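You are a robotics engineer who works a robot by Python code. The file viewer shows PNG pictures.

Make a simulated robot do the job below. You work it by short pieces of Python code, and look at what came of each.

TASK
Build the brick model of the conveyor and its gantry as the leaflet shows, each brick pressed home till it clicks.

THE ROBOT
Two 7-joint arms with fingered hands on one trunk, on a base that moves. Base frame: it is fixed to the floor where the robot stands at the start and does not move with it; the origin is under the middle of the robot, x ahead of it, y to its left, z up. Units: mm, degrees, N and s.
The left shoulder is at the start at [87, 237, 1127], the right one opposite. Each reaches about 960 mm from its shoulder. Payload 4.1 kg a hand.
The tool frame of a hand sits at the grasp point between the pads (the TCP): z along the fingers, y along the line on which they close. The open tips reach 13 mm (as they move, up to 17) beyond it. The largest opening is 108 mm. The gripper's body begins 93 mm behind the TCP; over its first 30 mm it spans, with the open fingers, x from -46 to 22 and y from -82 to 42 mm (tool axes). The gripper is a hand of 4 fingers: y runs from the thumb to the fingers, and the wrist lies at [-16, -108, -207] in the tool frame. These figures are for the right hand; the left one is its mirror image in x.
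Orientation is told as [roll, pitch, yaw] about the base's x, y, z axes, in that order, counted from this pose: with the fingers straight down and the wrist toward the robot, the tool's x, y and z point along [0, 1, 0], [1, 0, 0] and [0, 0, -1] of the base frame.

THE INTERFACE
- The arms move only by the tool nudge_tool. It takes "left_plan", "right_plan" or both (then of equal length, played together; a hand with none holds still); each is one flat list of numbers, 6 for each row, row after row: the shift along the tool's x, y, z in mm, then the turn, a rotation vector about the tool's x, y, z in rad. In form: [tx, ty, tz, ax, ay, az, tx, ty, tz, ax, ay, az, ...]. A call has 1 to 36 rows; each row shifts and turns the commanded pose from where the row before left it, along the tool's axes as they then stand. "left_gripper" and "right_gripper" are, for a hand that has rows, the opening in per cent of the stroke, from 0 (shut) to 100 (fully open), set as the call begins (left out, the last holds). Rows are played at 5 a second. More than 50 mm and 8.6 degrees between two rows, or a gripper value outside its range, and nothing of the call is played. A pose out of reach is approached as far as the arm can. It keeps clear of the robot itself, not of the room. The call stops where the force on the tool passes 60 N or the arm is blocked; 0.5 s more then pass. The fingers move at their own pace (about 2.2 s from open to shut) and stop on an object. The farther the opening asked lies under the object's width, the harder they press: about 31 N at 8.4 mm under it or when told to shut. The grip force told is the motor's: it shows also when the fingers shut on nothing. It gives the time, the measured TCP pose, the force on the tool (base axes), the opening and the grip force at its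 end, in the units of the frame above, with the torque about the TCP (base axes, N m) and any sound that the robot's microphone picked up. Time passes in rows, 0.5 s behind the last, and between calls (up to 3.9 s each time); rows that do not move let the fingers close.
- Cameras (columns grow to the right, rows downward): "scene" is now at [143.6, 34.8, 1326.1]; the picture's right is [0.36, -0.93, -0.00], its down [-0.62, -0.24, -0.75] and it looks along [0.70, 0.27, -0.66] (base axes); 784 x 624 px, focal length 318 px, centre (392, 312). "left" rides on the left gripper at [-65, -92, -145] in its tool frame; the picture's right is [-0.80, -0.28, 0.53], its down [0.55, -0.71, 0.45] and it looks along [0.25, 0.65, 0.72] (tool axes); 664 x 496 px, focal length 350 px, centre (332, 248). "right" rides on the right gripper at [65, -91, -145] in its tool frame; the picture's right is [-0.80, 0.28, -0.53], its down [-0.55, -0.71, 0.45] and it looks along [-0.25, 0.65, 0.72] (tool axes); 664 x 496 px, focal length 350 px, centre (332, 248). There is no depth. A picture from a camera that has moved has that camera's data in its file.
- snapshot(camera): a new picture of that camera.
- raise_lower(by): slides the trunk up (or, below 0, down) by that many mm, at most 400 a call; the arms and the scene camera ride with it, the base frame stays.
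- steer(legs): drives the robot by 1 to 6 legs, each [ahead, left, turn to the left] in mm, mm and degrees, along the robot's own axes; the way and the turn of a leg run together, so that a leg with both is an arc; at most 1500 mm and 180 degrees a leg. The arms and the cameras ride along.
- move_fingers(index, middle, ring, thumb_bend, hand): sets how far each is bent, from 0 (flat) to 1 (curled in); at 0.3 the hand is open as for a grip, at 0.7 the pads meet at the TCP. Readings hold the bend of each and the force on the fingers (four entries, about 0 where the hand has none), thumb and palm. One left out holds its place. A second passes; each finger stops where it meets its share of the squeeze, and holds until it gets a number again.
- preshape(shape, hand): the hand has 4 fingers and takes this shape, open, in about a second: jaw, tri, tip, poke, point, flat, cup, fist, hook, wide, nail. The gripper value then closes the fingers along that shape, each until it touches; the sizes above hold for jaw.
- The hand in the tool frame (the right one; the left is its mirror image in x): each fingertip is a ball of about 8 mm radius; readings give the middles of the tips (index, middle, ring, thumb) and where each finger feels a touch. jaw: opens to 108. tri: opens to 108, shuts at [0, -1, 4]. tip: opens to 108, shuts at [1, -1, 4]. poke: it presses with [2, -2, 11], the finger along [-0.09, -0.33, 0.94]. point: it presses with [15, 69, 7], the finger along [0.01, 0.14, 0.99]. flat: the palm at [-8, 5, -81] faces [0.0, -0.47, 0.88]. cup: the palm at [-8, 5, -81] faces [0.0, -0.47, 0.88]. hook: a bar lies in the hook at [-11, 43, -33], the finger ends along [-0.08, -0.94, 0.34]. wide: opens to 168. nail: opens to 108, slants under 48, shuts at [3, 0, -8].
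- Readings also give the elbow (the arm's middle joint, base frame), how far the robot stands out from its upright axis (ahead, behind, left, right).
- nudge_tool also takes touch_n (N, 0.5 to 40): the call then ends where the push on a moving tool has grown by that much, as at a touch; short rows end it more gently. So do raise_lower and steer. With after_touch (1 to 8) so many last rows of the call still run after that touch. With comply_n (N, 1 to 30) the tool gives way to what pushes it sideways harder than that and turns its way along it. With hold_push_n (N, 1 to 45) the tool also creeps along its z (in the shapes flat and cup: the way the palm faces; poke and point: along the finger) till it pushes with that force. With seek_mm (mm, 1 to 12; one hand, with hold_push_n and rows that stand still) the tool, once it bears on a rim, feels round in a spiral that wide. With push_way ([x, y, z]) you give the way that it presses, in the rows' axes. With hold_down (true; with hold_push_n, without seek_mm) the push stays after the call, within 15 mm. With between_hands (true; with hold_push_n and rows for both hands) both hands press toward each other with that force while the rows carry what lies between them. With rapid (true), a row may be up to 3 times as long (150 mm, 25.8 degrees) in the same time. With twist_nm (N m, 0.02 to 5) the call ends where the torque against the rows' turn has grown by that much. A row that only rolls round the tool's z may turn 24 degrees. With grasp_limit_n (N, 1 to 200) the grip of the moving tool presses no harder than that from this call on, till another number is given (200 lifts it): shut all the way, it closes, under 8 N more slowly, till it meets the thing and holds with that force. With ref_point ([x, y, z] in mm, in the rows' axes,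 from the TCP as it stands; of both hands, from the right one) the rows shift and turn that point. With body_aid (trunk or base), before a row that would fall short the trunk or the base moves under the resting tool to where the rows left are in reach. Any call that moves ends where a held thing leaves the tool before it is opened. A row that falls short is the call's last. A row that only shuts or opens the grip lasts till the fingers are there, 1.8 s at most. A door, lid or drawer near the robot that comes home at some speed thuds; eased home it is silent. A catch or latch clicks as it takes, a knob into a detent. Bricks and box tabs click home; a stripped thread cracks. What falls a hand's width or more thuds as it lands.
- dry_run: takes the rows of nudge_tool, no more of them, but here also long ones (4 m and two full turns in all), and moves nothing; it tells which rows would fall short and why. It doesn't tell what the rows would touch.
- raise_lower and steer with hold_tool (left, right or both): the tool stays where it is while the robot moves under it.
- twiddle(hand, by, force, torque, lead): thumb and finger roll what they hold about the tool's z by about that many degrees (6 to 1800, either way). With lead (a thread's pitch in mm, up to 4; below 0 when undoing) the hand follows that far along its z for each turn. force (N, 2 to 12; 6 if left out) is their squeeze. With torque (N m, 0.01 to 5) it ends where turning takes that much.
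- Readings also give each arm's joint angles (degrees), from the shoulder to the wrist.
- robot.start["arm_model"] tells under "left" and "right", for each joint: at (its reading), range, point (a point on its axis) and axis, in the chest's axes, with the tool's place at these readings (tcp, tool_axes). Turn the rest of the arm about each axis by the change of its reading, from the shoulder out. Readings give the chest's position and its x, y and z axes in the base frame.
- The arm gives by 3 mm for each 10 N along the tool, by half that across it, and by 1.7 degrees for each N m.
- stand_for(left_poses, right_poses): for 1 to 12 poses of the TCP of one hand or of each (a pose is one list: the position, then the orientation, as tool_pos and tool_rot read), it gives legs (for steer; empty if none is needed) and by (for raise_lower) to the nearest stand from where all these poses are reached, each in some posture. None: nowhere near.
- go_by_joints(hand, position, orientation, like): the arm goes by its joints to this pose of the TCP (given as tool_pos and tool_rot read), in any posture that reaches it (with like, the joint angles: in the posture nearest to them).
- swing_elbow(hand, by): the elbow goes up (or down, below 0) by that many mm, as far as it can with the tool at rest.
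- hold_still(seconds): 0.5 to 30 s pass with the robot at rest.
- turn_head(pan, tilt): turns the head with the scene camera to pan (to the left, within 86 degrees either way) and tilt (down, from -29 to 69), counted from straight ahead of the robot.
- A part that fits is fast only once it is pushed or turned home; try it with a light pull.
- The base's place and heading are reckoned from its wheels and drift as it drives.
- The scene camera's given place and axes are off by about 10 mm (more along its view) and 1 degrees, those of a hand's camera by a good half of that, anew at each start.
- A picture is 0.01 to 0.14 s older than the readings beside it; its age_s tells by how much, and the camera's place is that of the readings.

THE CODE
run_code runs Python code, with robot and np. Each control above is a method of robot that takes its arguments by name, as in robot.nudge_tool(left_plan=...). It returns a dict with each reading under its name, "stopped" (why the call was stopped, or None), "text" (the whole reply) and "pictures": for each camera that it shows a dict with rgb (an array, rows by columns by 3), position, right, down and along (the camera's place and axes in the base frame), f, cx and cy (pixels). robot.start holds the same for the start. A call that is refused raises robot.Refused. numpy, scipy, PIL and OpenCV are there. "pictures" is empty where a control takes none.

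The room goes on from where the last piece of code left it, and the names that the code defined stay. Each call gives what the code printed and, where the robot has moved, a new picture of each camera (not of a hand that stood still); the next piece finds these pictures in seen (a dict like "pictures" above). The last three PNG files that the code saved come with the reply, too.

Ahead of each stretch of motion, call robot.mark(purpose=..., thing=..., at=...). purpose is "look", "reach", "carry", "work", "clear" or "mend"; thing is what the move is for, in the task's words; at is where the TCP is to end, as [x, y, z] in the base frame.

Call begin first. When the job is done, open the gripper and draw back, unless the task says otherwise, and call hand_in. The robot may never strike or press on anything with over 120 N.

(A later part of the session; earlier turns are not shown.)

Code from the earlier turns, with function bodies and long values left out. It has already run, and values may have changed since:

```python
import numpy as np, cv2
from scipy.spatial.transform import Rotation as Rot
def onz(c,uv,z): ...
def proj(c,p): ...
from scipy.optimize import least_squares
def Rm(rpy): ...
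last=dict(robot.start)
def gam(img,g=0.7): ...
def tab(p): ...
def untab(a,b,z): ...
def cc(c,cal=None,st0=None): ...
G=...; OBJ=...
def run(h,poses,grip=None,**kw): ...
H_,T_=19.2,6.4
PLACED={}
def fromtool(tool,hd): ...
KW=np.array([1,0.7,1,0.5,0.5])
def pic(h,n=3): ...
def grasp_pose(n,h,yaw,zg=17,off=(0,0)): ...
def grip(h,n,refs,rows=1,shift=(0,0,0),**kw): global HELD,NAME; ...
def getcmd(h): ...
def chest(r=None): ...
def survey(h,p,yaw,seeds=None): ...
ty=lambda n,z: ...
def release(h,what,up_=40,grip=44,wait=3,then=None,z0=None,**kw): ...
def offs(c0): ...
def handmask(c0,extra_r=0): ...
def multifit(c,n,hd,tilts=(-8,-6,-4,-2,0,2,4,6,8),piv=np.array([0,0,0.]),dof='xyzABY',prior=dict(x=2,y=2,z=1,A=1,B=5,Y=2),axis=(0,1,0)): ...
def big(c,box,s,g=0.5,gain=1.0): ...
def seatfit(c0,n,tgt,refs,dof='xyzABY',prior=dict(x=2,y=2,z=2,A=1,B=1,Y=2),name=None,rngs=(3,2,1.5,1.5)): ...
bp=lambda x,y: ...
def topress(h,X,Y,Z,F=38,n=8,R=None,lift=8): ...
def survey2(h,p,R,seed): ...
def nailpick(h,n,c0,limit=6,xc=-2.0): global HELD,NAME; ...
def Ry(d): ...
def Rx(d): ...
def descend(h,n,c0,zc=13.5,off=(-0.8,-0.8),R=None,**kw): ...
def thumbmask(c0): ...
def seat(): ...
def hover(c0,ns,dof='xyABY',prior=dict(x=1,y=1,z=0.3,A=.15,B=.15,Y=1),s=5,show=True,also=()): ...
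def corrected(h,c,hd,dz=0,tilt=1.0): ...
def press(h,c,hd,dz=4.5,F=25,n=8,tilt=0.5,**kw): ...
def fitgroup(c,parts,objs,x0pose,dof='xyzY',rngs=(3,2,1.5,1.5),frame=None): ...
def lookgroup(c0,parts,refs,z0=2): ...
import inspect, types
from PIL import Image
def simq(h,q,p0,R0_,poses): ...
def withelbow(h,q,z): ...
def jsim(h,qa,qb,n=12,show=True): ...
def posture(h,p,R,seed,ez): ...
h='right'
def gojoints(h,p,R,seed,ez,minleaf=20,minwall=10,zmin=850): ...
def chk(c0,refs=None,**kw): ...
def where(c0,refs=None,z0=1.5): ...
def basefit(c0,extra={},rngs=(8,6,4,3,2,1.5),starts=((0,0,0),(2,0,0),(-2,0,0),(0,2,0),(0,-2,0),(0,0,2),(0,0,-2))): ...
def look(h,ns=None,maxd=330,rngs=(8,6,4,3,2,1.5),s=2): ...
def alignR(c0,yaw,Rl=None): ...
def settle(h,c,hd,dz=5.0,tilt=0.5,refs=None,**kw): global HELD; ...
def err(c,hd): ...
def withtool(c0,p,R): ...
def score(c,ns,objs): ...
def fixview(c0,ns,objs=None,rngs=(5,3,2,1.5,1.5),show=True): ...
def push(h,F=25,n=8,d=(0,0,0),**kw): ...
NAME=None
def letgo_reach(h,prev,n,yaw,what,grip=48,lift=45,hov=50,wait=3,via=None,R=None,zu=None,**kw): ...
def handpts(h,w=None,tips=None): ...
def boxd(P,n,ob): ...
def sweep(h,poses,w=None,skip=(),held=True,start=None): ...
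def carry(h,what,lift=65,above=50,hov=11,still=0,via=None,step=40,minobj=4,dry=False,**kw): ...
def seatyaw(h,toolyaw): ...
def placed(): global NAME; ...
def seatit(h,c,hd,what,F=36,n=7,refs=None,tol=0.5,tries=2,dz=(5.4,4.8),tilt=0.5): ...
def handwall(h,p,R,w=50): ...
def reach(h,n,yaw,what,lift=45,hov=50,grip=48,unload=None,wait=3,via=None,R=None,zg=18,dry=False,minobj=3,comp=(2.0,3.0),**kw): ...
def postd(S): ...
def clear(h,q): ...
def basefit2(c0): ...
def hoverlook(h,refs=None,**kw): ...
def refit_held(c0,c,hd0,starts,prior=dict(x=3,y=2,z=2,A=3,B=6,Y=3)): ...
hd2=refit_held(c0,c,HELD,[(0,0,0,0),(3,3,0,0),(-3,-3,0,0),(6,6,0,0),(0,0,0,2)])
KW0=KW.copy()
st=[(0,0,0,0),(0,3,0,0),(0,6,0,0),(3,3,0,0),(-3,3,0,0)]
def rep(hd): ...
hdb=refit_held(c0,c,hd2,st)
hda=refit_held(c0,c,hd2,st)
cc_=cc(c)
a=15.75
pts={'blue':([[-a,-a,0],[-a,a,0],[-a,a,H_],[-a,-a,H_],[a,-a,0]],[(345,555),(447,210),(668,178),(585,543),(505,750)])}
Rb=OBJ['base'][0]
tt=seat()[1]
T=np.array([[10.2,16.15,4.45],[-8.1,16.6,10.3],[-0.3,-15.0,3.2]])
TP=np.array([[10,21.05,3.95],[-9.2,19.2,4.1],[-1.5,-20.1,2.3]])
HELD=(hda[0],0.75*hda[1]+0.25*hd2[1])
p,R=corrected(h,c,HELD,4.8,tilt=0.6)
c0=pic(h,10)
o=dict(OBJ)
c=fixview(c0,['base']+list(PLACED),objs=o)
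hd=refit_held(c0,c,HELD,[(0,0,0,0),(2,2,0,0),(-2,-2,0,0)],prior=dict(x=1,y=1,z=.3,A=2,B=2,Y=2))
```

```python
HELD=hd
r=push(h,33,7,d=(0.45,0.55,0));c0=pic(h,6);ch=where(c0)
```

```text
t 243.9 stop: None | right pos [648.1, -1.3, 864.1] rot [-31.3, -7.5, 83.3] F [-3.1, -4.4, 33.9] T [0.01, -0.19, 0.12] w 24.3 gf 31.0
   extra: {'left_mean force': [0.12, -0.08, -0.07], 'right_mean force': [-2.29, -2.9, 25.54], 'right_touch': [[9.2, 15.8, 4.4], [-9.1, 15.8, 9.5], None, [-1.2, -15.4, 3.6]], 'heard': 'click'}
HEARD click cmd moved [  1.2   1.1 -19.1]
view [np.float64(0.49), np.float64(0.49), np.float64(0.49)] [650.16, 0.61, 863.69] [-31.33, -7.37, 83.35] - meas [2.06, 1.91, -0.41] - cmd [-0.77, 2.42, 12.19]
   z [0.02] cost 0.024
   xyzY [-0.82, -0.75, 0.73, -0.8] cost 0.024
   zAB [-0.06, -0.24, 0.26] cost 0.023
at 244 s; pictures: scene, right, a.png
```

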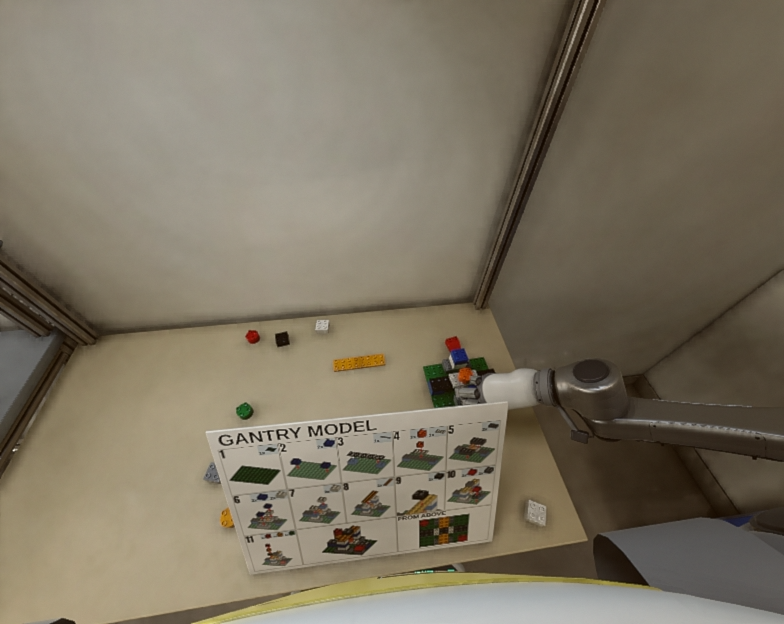

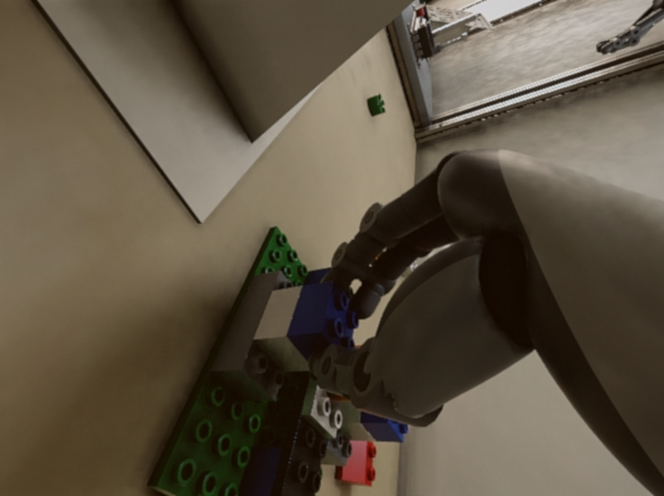

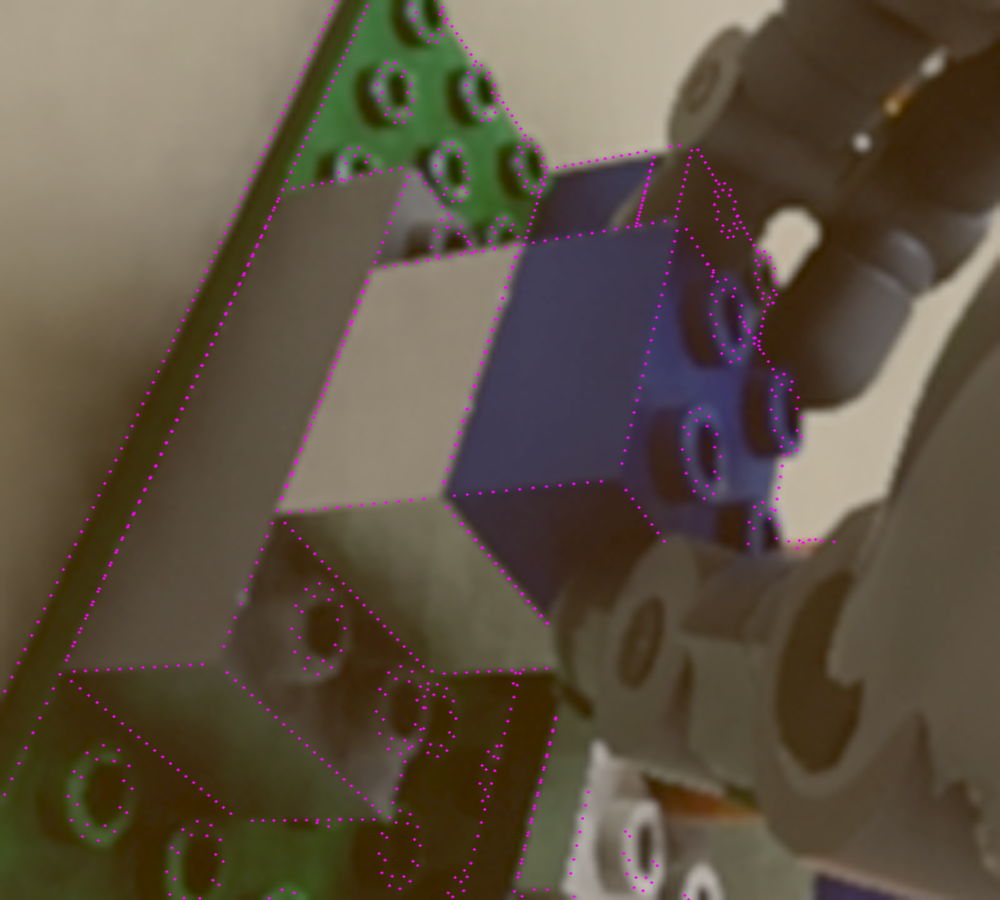

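```python
placed()
cs=pic('scene',2);ccs=cc(cs)
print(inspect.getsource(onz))
for uv in ((645,385),(528,400),(700,437),(735,465)):
    try:print(uv,tab(onz(ccs,uv,0)).round())
    except Exception as e:print(e)
VIA=[(np.r_[untab(150,85)[:2],885.],Rm([0,0,66])@Ry(-8))]
print(VIA[0][0])
reach(h,'whiteA',51.5,'white 2x2 brick',lift=32,hov=50,grip=45,via=VIA,dry=True)
```

```text
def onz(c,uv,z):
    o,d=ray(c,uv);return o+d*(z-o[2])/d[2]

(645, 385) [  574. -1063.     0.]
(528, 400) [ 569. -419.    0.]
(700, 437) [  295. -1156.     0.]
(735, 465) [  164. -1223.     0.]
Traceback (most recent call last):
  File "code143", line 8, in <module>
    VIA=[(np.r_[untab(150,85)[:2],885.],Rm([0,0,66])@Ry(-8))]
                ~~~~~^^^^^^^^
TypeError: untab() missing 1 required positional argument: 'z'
at 244 s; pictures: none, as the robot has not moved
```

```python
VIA=[(untab(150,85,885.),Rm([0,0,66])@Ry(-8))]
print(VIA[0][0])
reach(h,'whiteA',51.5,'white 2x2 brick',lift=32,hov=50,grip=45,via=VIA,dry=True)
```

```text
[513.7 -39.4 885. ]
   sweep: 6 blue2 | 12 blue2 | 18 blue2 | 27 blue2 | 49 blue2 | 76 blue2 | 53 whiteA | 36 whiteA | 35 whiteA
rows 12 ik True leaf 40 (row 9, part 21) wall 273 end elbow [ 223. -307. 1310.] q [-13.  94. -67. 134. -43.  -8.  70.] | short: None
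at 244 s; pictures: scene
```

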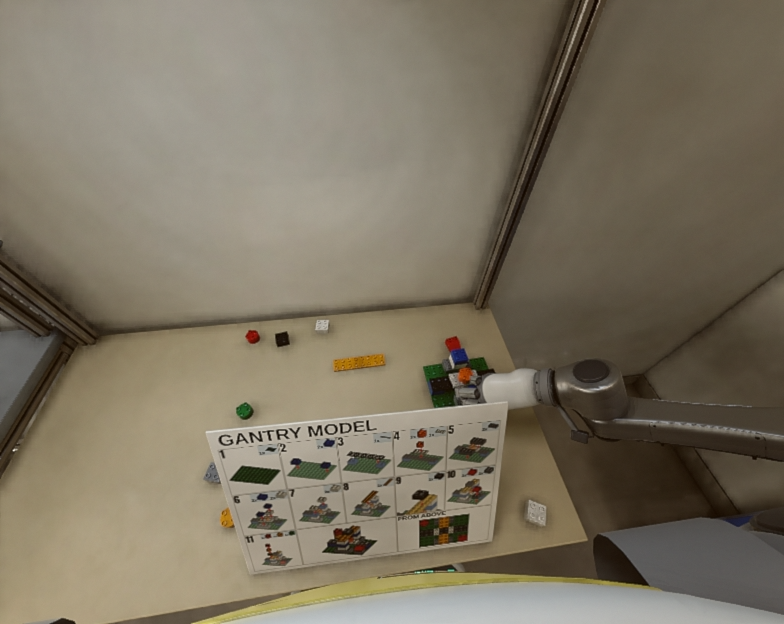

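```python
r=reach(h,'whiteA',51.5,'white 2x2 brick',lift=32,hov=50,grip=45,via=VIA,comp=(1.0,2.5),minleaf=25)
c0=look(h)
```

```text
sweep: 7 blue2 | 12 blue2 | 18 blue2 | 27 blue2 | 49 blue2 | 76 blue2 | 53 whiteA | 36 whiteA | 35 whiteA
rows 12 ik True leaf 40 (row 9, part 21) wall 273 end elbow [ 223. -307. 1310.] q [-13.  94. -66. 134. -43.  -8.  70.] | short: None
t 246.9 stop: None | right pos [421.7, -19.4, 870.0] rot [0.0, 0.0, 51.4] F [-0.1, -0.6, 0.3] T [0.01, 0.01, -0.01] w 48.4 gf 0.0
   real clear [ 45.  21. 443.] elbow [219.8, -309.0, 1309.4] q [-15.9, 93.6, -64.4, 133.9, -43.2, -8.7, 68.7]
whiteA moved {'x': -1.98, 'y': -0.41, 'Y': 0.26} at [417.3, -21.1, 801.77] yaw -38.2 inl 0.66 n 190
at 247 s; pictures: scene, right, b.png
```

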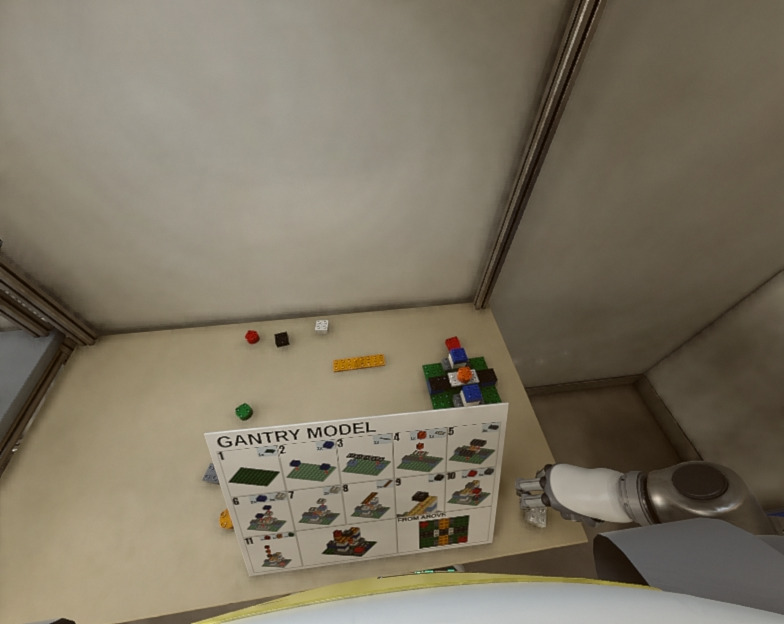

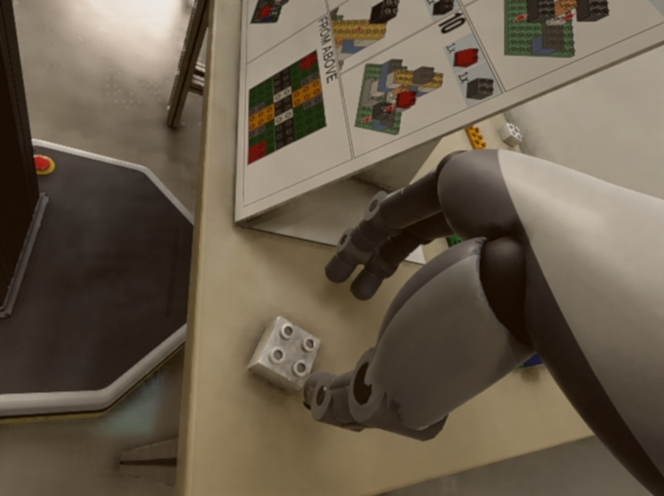

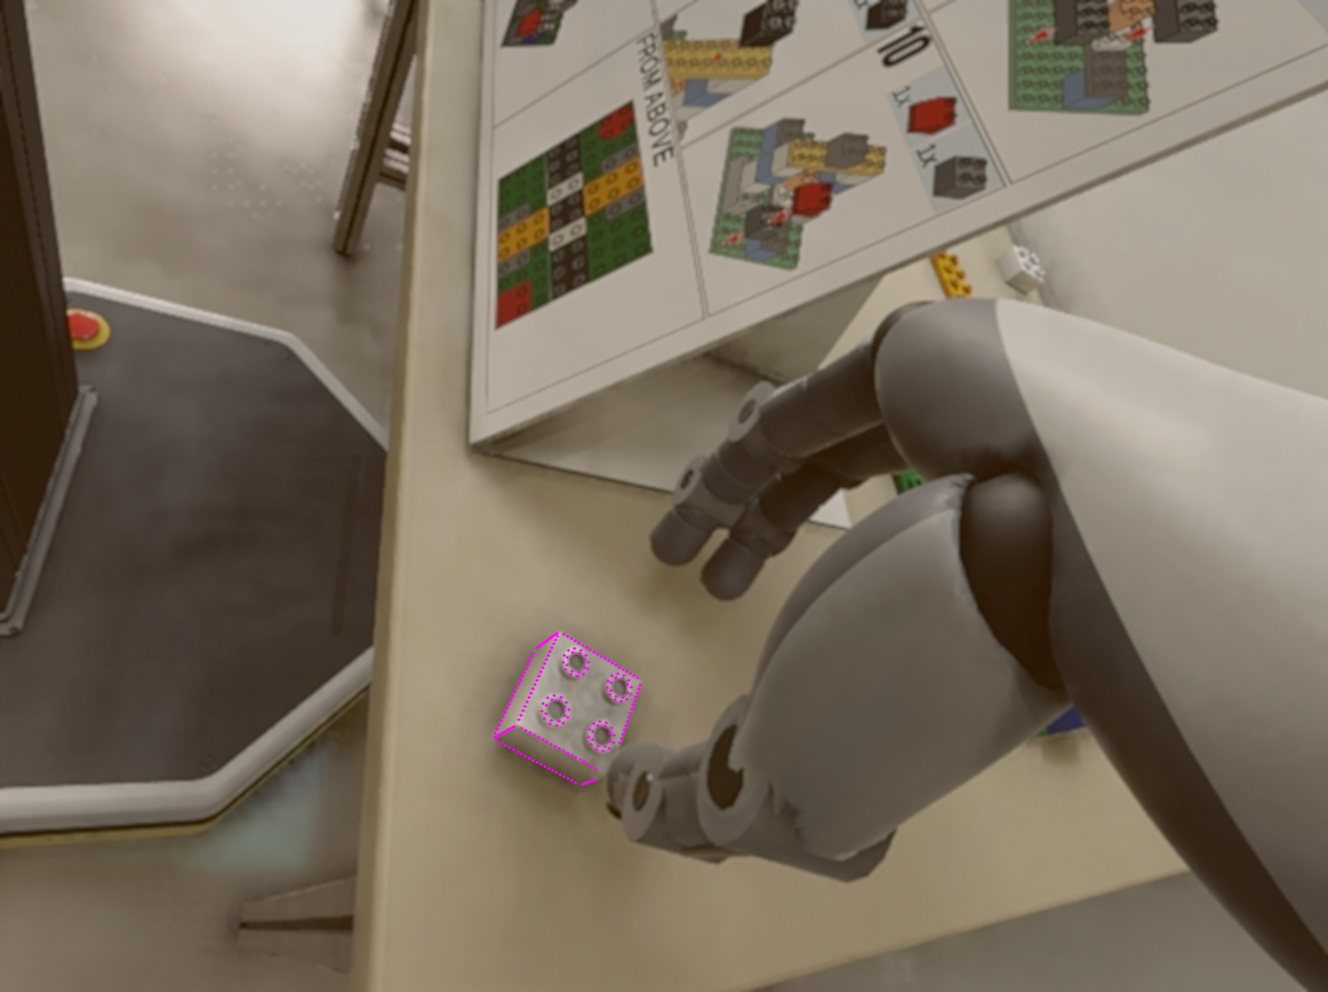

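```python
cL=pic(h,10)
r=descend(h,'whiteA',c0,zc=14.5,off=(-0.8,-0.8),R=alignR(c0,51.8))
c=grip(h,'whiteA',None,rows=3)
cL2=pic(h,10)
print(last['right_finger forces'])
TGT=(-48,0,3*H_,seatyaw(h,81));print(TGT)
VIA=[(untab(170,85,905.),Rm([0,0,70]))]
r=carry(h,'white 2x2 brick',lift=50,above=30,hov=11,via=VIA,minleaf=25)
c,hd=hoverlook(h)
Hm=cv2.getPerspectiveTransform(np.float32([[316,50],[326,126],[248,164],[249,90]]),np.float32([[100,100],[600,100],[600,500],[100,500]]))
Image.fromarray(cv2.warpPerspective(gam(cL['rgb'],0.7),Hm,(700,600),flags=cv2.INTER_CUBIC)).save('b.png')
Image.fromarray(big(cL,(335,35,510,145),6,g=0.7)).rotate(90,expand=True).save('c.png')
```

```text
rows 5 ik True leaf 41 (row 3, part 21) wall 442 end elbow [ 216. -303. 1262.] q [-13.  86. -68. 127. -43.  -8.  66.] | short: None
t 248.9 stop: None | right pos [415.3, -19.5, 820.0] rot [0.1, 0.0, 51.6] F [-0.3, -0.4, 0.7] T [0.02, 0.04, -0.01] w 48.5 gf 0.0
   real clear [ 41.  21. 447.] elbow [210.6, -302.7, 1263.7] q [-15.2, 86.3, -66.1, 126.7, -43.1, -7.5, 65.8]
t 251.0 stop: None | right pos [415.6, -19.5, 820.1] rot [0.1, 0.0, 51.6] F [0.2, 0.0, -0.6] T [-0.01, -0.03, -0.01] w 23.0 gf 30.9
   extra: {'left_mean force': [-0.04, -0.06, -0.07], 'right_mean force': [0.14, 0.02, 0.06], 'right_touch': [[9.7, 14.9, 4.0], [-9.1, 14.6, 4.7], None, [-0.9, -16.6, 2.6]]}
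whiteA moved {'x': 0.52, 'y': -1.79, 'Y': -1.27} at [417.82, -22.89, 801.77] yaw -39.5 inl 0.63 n 100
held at [-2.88, 0.14, 18.97] turn z,y,x [-178.97, 0.1, 0.14]
[14.2, 14.5, 0.0, 0.1, 28.6, 0.0]
(-48, 0, 57.599999999999994, 0)
target [647.6   1.2 884.6] [-0.1 -0.1 83.5]
   sweep: 164 blue2 | 165 blue2 | 141 blue2 | 111 blue2 | 77 blue2 | 42 blue2 | 23 blue2 | 23 blue2 | 7 blue2
rows 9 ik True leaf 40 (row 2, part 21) wall 193 end elbow [ 511. -277. 1358.] q [  80.   72. -134.  116.  -15.   13.   58.] | short: None
t 253.6 stop: None | right pos [646.8, 2.8, 895.0] rot [0.0, -0.1, 83.3] F [0.2, -0.4, -0.5] T [0.01, 0.03, 0.0] w 22.6 gf 31.0
   extra: {'right_touch': [[10.0, 14.7, 4.0], [-9.2, 15.6, 4.5], None, [-1.2, -16.4, 3.2]]}
   real clear [ 94.  18. 199.] elbow [506.2, -281.5, 1349.6] q [76.8, 72.9, -129.7, 115.2, -25.0, 14.5, 67.2]
basefit inl 0.74 [2.21, 0.12, -1.06]
base moved [0.4, 0.03, 0.0] turn -0.03 now [700.7  -5.1 801.8] -8.64
view [np.float64(0.58), np.float64(0.58), np.float64(0.58), np.float64(0.57), np.float64(0.57)] [646.65, 3.06, 895.02] [-0.01, -0.15, 83.24] - meas [-0.15, 0.26, 0.02] - cmd [-0.91, 1.83, -0.61]
whiteA moved {'x': 0.22, 'y': -0.1, 'z': -0.14, 'A': 0.03, 'B': -0.06, 'Y': -0.13} at [649.31, 2.84, 876.2] yaw -7.7 inl 0.65 n 151
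held at [-2.66, 0.04, 18.82] turn z,y,x [-179.1, 0.04, 0.16]
piece - seat (model axes): [-3.96, 0.11, 10.53] turn [-0.01, 0.03, 0.98]
   z free: [-4.07, -0.08, 10.83]
at 254 s; pictures: scene, right, a.png, b.png, c.png
```

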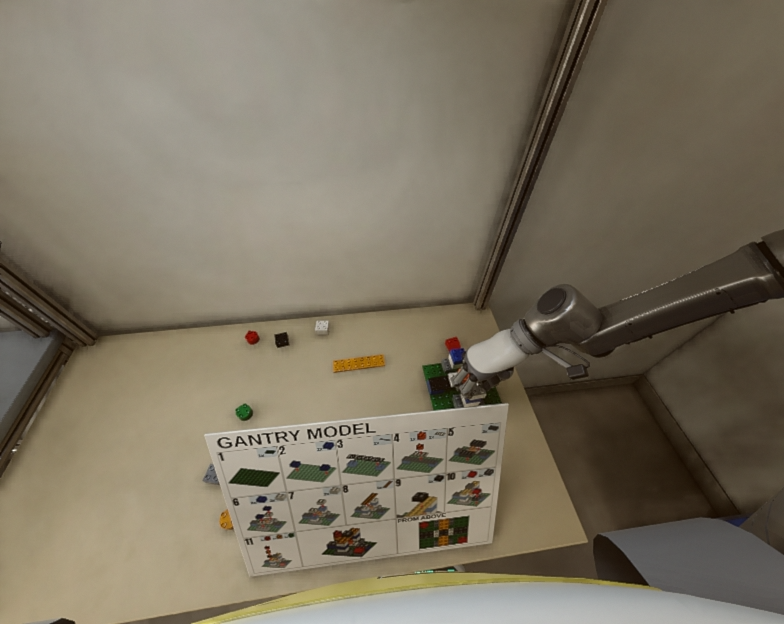

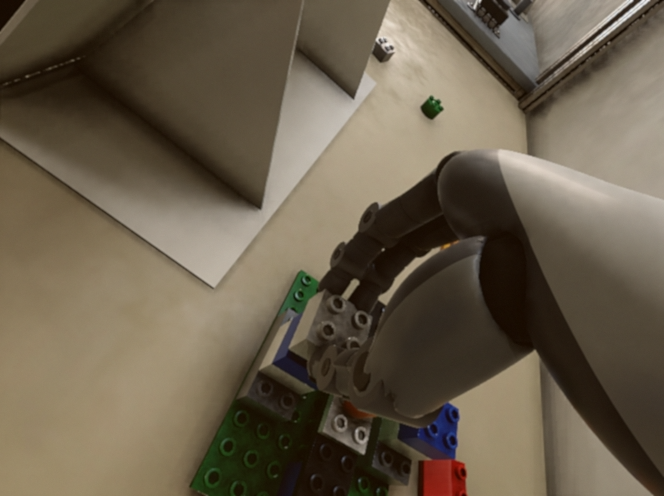

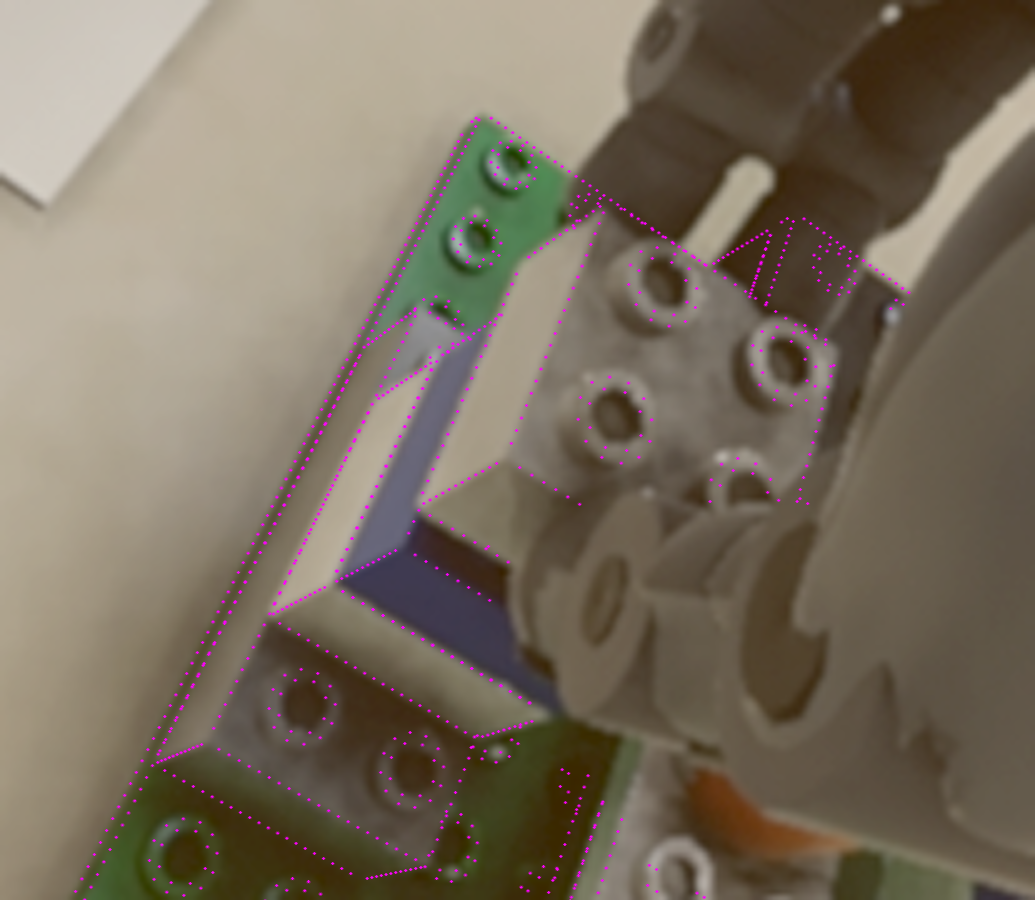

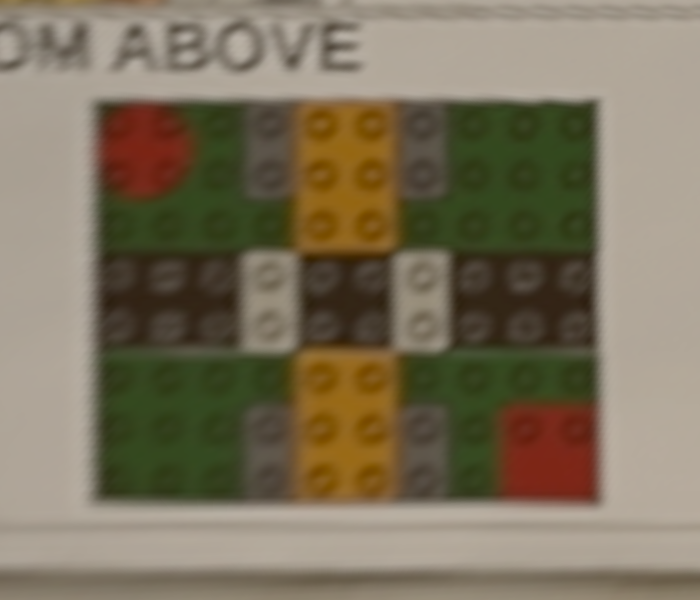

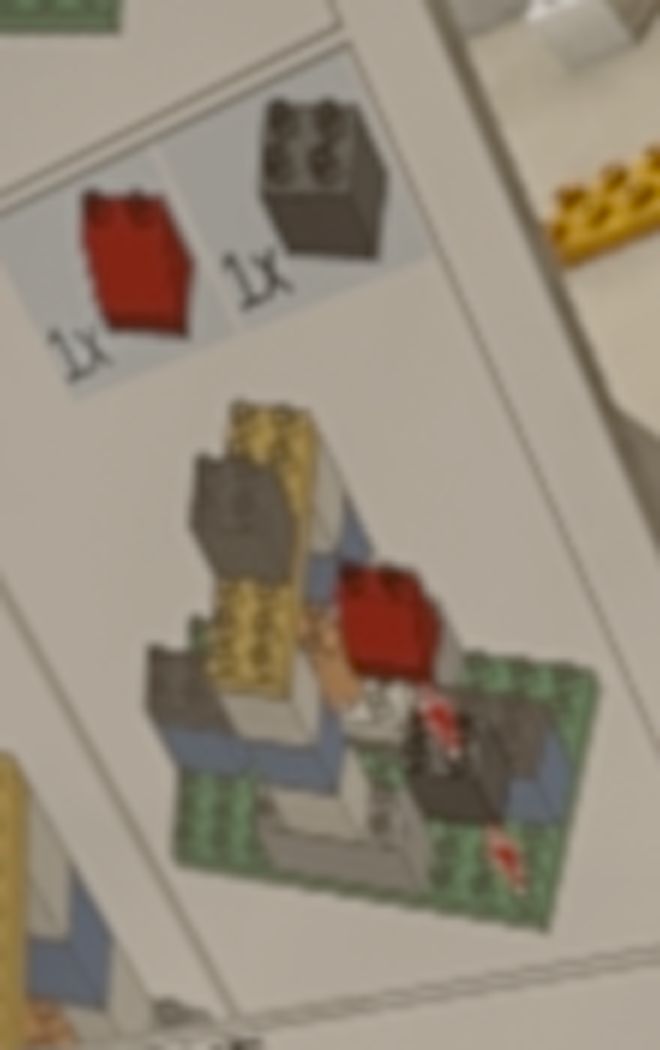

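```python
ok,c,hd=seatit(h,c,hd,'white 2x2 brick',tol=0.62)
```

```text
t 254.3 stop: None | right pos [653.2, 1.7, 891.1] rot [0.0, 0.0, 82.6] F [0.4, 0.7, -0.4] T [0.02, 0.01, 0.02] w 22.7 gf 30.7
   extra: {'right_touch': [[10.0, 14.9, 3.9], [-8.6, 14.9, 4.0], None, [-0.6, -15.4, 3.1]]}
view [np.float64(0.55), np.float64(0.55), np.float64(0.55), np.float64(0.55), np.float64(0.55)] [650.66, 1.39, 891.15] [0.04, -0.14, 82.69] - meas [-2.54, -0.31, 0.05] - cmd [-0.79, 0.81, 0.65]
whiteA moved {'x': 0.17, 'y': -0.03, 'z': -0.11, 'A': 0.04, 'B': 0.0, 'Y': -0.35} at [653.13, 1.12, 872.44] yaw -7.9 inl 0.63 n 153
held at [-2.5, 0.0, 18.72] turn z,y,x [-179.45, 0.05, 0.2]
piece - seat (model axes): [0.08, -1.01, 6.76] turn [-0.05, 0.08, 0.79]
   z free: [-0.01, -1.13, 6.99]
t 255.0 stop: None | right pos [651.0, 4.3, 889.4] rot [0.1, 0.0, 82.0] F [-0.2, -0.4, -0.3] T [0.01, 0.01, -0.02] w 22.7 gf 31.1
   extra: {'right_touch': [[10.1, 14.6, 4.9], [-8.4, 15.8, 4.0], None, [-1.5, -16.5, 3.2]]}
view [np.float64(0.56), np.float64(0.56), np.float64(0.56), np.float64(0.56), np.float64(0.56)] [650.26, 3.05, 889.17] [0.09, -0.02, 81.91] - meas [-0.74, -1.25, -0.23] - cmd [-1.26, 1.42, 0.63]
whiteA moved {'x': 0.07, 'y': -0.07, 'z': -0.1, 'A': 0.04, 'B': 0.01, 'Y': 0.01} at [652.63, 2.64, 870.55] yaw -8.7 inl 0.67 n 154
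held at [-2.43, -0.08, 18.62] turn z,y,x [-179.44, 0.05, 0.23]
piece - seat (model axes): [-0.64, 0.41, 4.88] turn [-0.22, 0.14, -0.01]
   z free: [-0.71, 0.31, 5.04]
NOT PRESSED
at 255 s; pictures: scene, right, a.png
```

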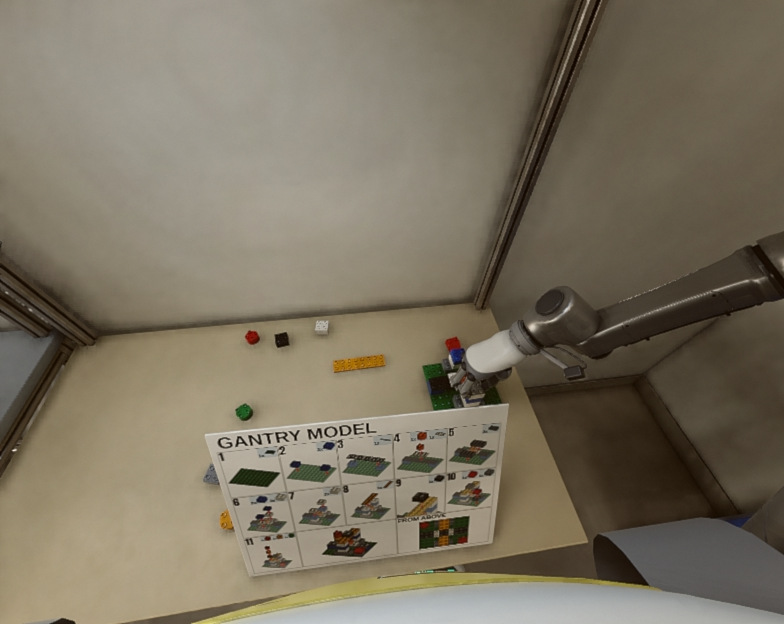

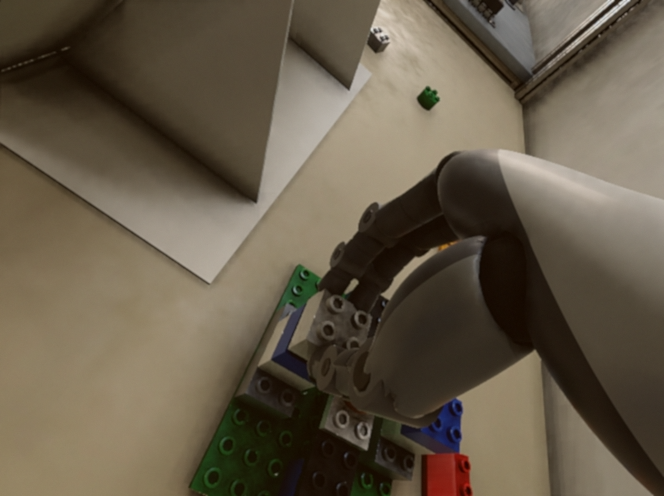

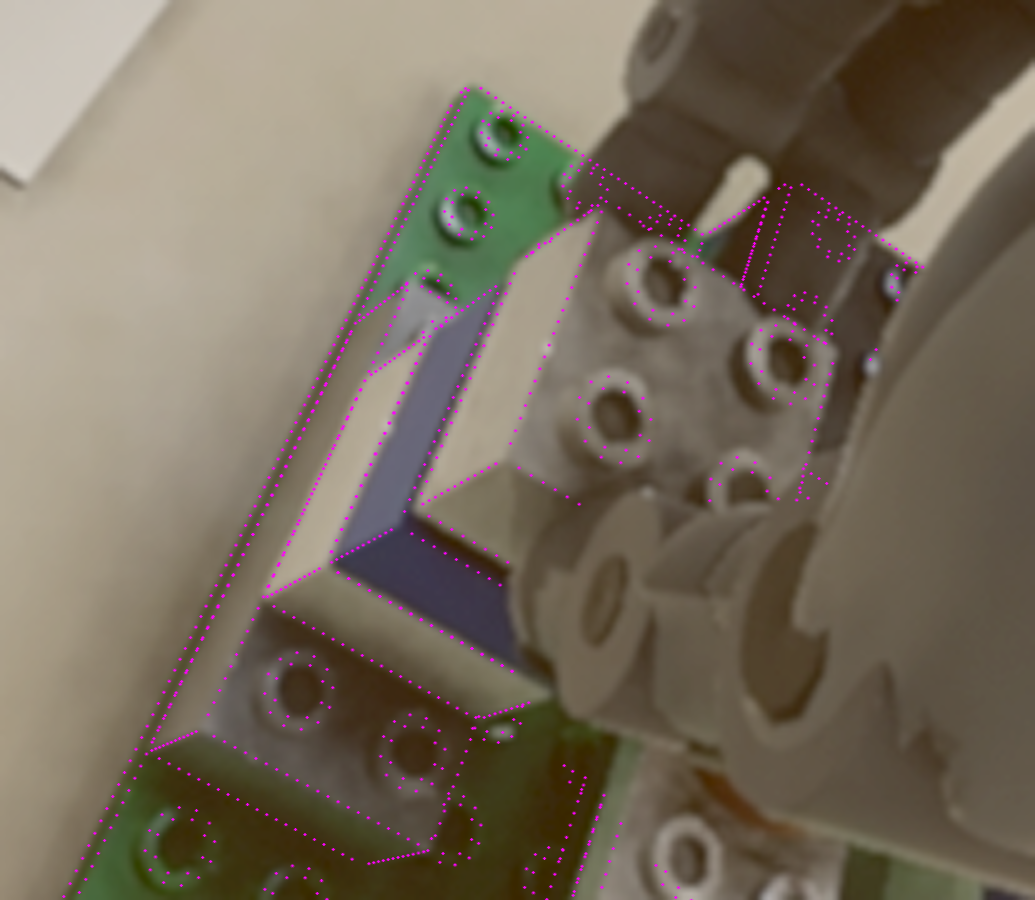

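```python
r=push(h,36,7,d=(0.6,-0.5,0));c0=pic(h,6);ch=where(c0)
```

```text
t 256.9 stop: None | right pos [650.7, 3.9, 879.9] rot [-0.2, -0.3, 82.0] F [-3.1, -1.6, 33.2] T [-0.06, 0.01, 0.04] w 25.1 gf 31.0
   extra: {'left_mean force': [0.12, -0.15, -0.04], 'right_mean force': [-2.77, -1.51, 26.53], 'right_touch': [[10.1, 14.1, 2.7], [-9.3, 14.0, 2.5], None, [-0.6, -18.3, 3.2]], 'heard': 'click'}
HEARD click cmd moved [ -0.1  -0.  -20.5]
view [np.float64(0.58), np.float64(0.58), np.float64(0.58)] [650.89, 4.32, 880.09] [-0.27, -0.42, 81.83] - meas [0.19, 0.42, 0.19] - cmd [-0.55, 2.7, 12.09]
   z [-0.04] cost 0.031
   xyzY [0.42, 0.45, -0.86, -0.2] cost 0.030
   zAB [-0.22, -0.2, 0.36] cost 0.028
at 257 s; pictures: scene, right, a.png
```

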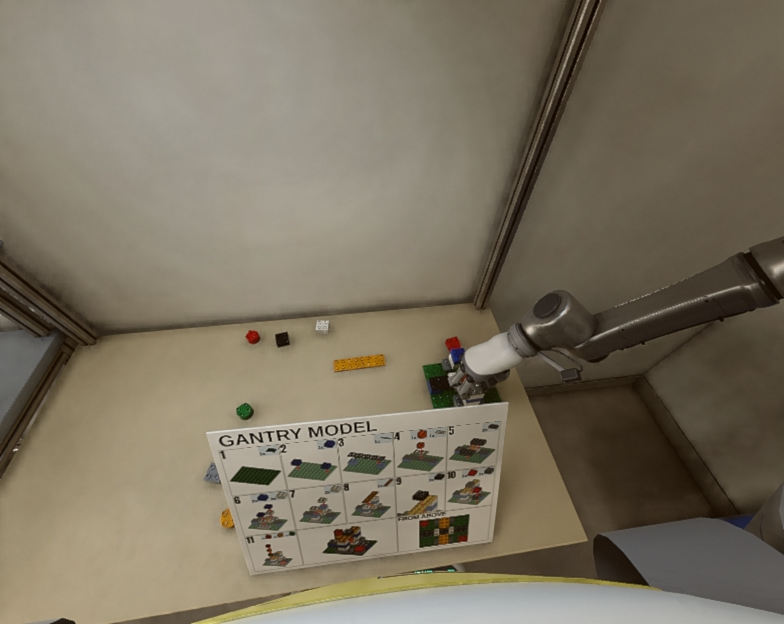

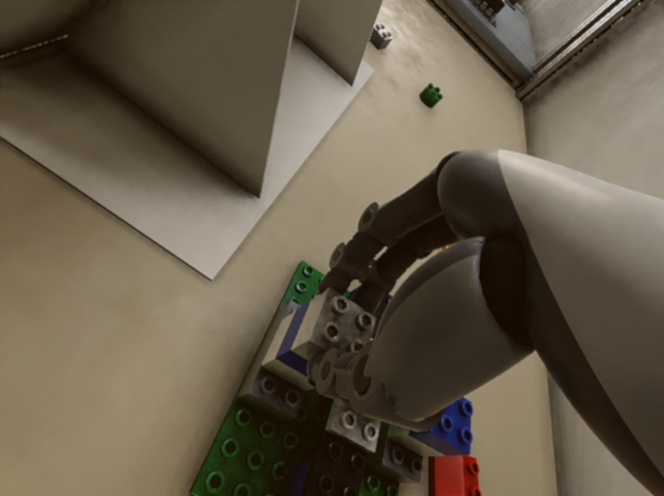

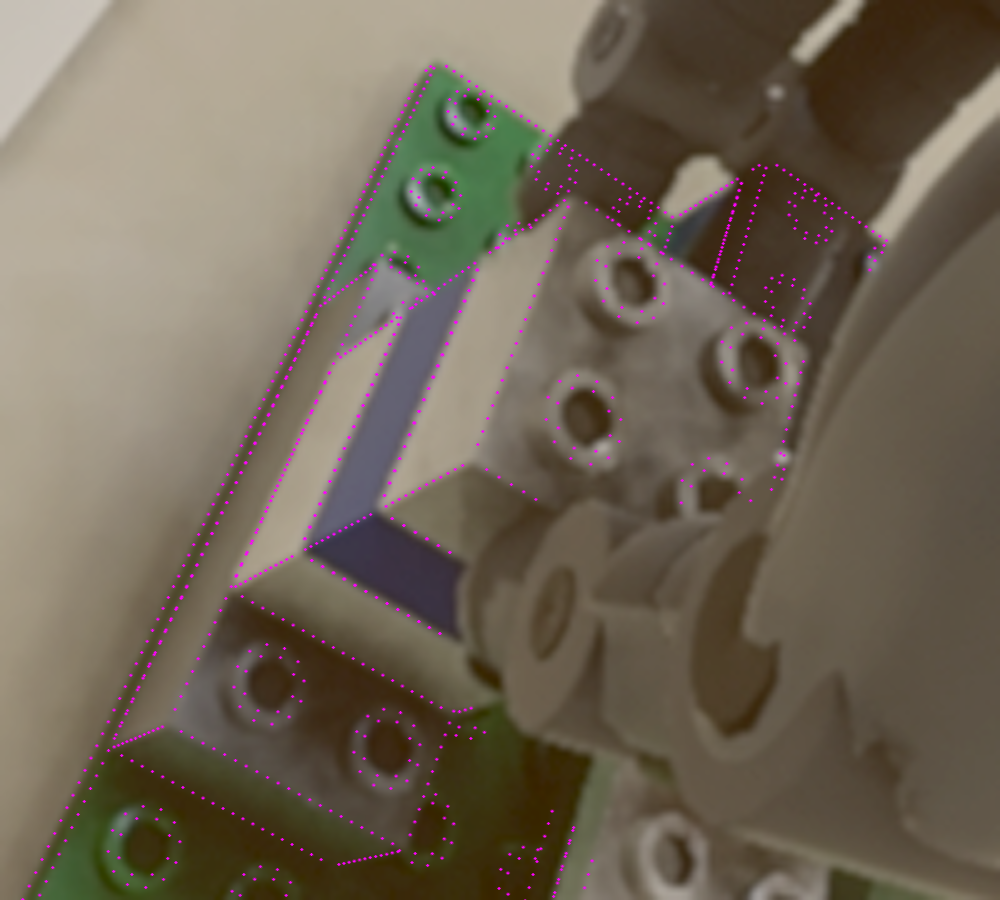

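```python
placed()
Rg=Rm([0,0,72.8])@Ry(-12);p,_=grasp_pose('whiteD',h,72.8);print(handwall(h,p+[2,1,0],Rg,48))
VIA=[(np.array([760,90,915.]),Rm([0,0,78])@Ry(-4))]
r=reach(h,'whiteD',72.8,'white 2x2 brick',lift=34,hov=50,grip=45,R=Rg,minwall=22,minleaf=30,comp=(1.0,2.8),via=VIA)
c0=look(h)
```

```text
29.025564642245058
   sweep: 5 whiteA | 7 whiteA | 16 whiteA | 32 whiteA | 45 blue1 | 64 blue1 | 78 yplate | 71 yplate | 67 yplate | 61 whiteD | 43 whiteD | 34 whiteD | 33 whiteD
rows 16 ik True leaf 74 (row 6, part 19) wall 31 end elbow [ 712.   -8. 1279.] q [  84.   19. -124.   68.   -3.    7.   85.] | short: None
t 260.8 stop: None | right pos [958.6, 280.2, 872.5] rot [-11.9, 0.5, 72.9] F [0.1, 0.6, -0.1] T [-0.03, -0.01, -0.04] w 48.9 gf 0.1
   real clear [176.   3.  35.] elbow [715.3, -11.9, 1287.2] q [86.1, 19.7, -125.2, 71.3, -0.3, 5.1, 83.2]
black moved {'x': 1.72, 'y': 1.26, 'Y': -0.15} at [952.12, 385.97, 801.77] yaw -1.0 inl 0.67 n 186
whiteD moved {'x': -0.01, 'y': -0.21, 'Y': -0.15} at [959.74, 279.33, 801.77] yaw -17.3 inl 0.70 n 197
at 261 s; pictures: scene, right, b.png
```

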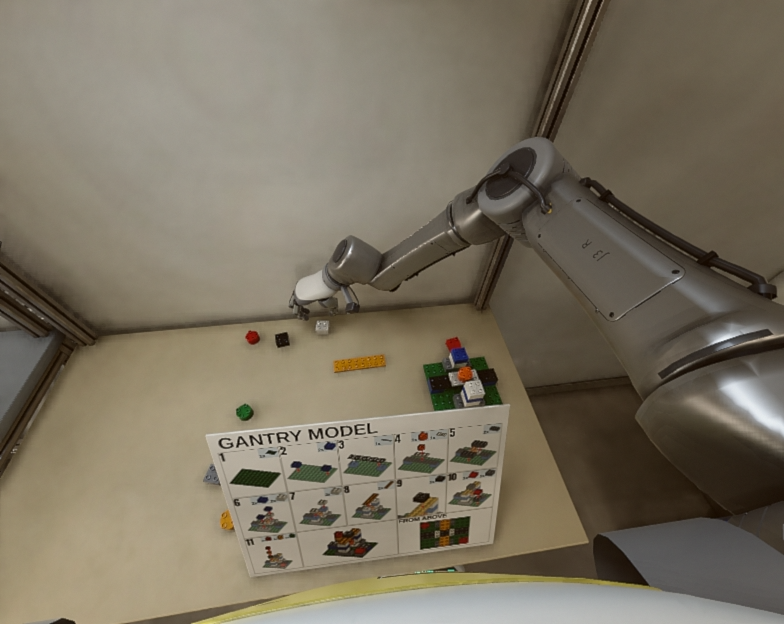

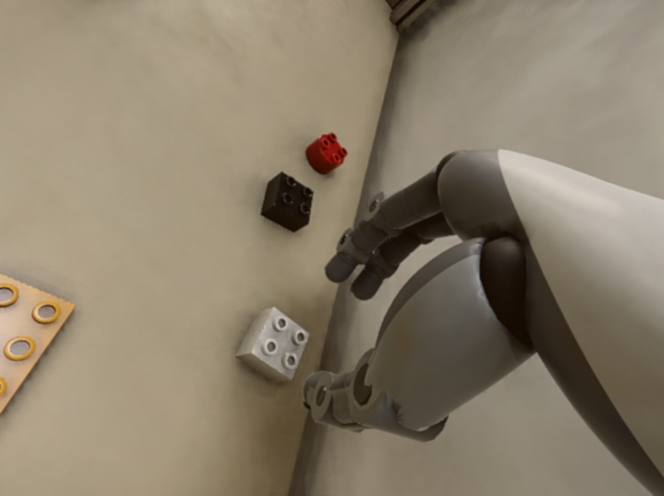

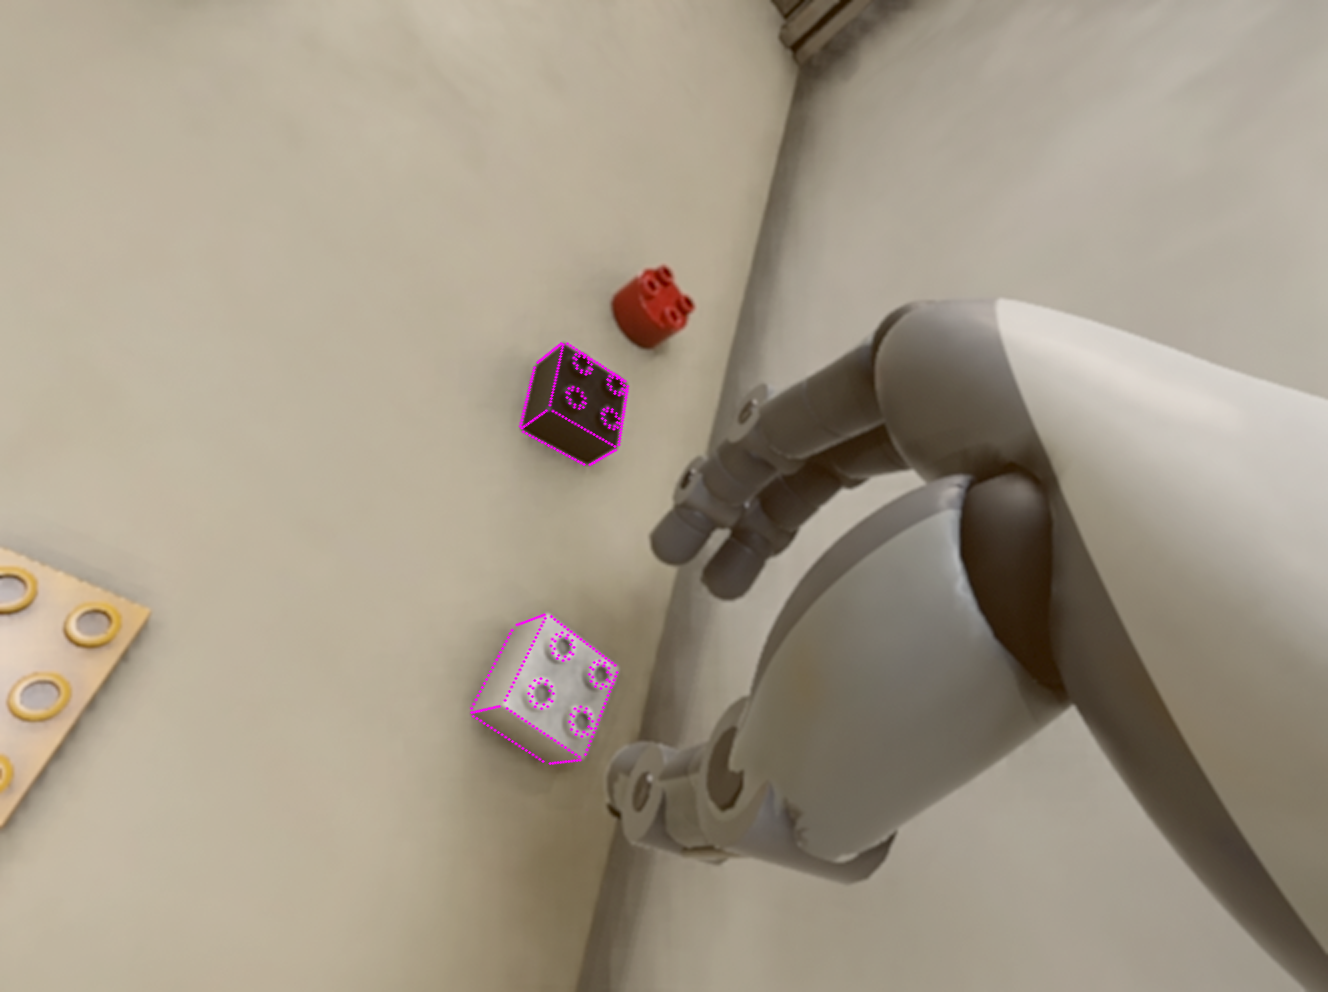

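```python
r=descend(h,'whiteD',c0,zc=12.8,off=(-0.8,-0.8),R=alignR(c0,0,Rm([0,0,72.7])@Ry(-12)),minwall=20)
c=grip(h,'whiteD',None,rows=3)
print(last['right_finger forces'])
TGT=(48,0,3*H_,seatyaw(h,81));print(TGT)
r=carry(h,'white 2x2 brick',lift=55,above=32,hov=11,minleaf=25,minwall=20)
c,hd=hoverlook(h)
```

```text
rows 5 ik True leaf 134 (row 4, part 4) wall 31 end elbow [ 707.   -1. 1226.] q [  78.   16. -123.   61.   -1.    7.   79.] | short: None
t 262.2 stop: None | right pos [959.8, 280.7, 815.1] rot [-11.9, -0.2, 72.9] F [0.1, 0.5, 2.1] T [0.05, 0.02, 0.01] w 48.9 gf 0.0
   extra: {'right_touch': [[14.7, 33.1, 12.7], None, None, None]}
   real clear [136.   4.  32.] elbow [707.0, -4.3, 1229.7] q [78.1, 16.5, -123.0, 62.4, -0.5, 6.9, 78.3]
t 264.5 stop: None | right pos [960.1, 280.4, 815.6] rot [-12.0, -0.3, 72.9] F [0.1, -0.2, 2.4] T [0.09, -0.01, -0.03] w 23.7 gf 30.9
   extra: {'left_mean force': [0.04, -0.03, -0.02], 'right_mean force': [0.28, 0.63, 2.83], 'right_touch': [[11.3, 17.0, 5.7], [-10.1, 16.2, 3.6], None, [-1.3, -15.7, 2.9]]}
whiteD moved {'x': 2.41, 'y': 2.61, 'Y': 0.21} at [962.14, 281.94, 801.77] yaw -17.1 inl 0.69 n 96
held at [2.2, 0.51, 13.6] turn z,y,x [179.89, 11.92, 0.21]
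[18.0, 14.1, 0.0, 0.0, 29.1, 0.0]
(48, 0, 57.599999999999994, 0)
target [747.4 -12.7 879.4] [-11.9  -0.2  81.3]
   sweep: 48 black | 56 black | 78 black | 75 yplate | 67 yplate | 64 yplate | 64 yplate | 66 yplate | 58 blue1 | 33 blue1 | 24 blue1 | 23 blue1 | 7 blue1
rows 13 ik True leaf 117 (row 9, part 19) wall 31 end elbow [ 514. -278. 1320.] q [  71.   70. -118.  106.  -22.   13.   61.] | short: None
t 267.8 stop: None | right pos [746.0, -12.9, 889.9] rot [-11.8, -0.2, 81.2] F [-0.2, -0.4, -0.3] T [0.02, -0.01, 0.01] w 23.1 gf 21.5
   extra: {'right_touch': [[9.0, 15.2, 3.1], [-8.8, 15.1, 4.3], None, [-1.1, -15.7, 1.9]]}
   real clear [134.  19. 147.] elbow [513.2, -281.9, 1319.9] q [70.1, 70.4, -117.5, 105.9, -22.5, 12.2, 61.1]
basefit inl 0.69 [2.75, 0.18, -0.42]
base moved [-0.17, -0.28, 0.0] turn 0.01 now [703.2  -5.2 801.8] -9.05
view [np.float64(0.51), np.float64(0.51), np.float64(0.51), np.float64(0.51), np.float64(0.51)] [746.19, -12.63, 889.81] [-11.78, -0.34, 80.99] - meas [0.19, 0.27, -0.09] - cmd [-1.19, 0.11, -0.63]
whiteD moved {'x': 0.04, 'y': -0.65, 'z': 0.23, 'A': 0.02, 'B': -0.43, 'Y': -0.73} at [746.87, -12.83, 875.81] yaw -8.2 inl 0.68 n 156
held at [2.17, -0.17, 13.85] turn z,y,x [179.15, 11.48, 0.38]
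piece - seat (model axes): [-3.71, -0.68, 10.14] turn [-0.04, -0.3, 0.82]
   z free: [-3.66, -0.64, 10.07]
at 268 s; pictures: scene, right, b.png, a.png
```

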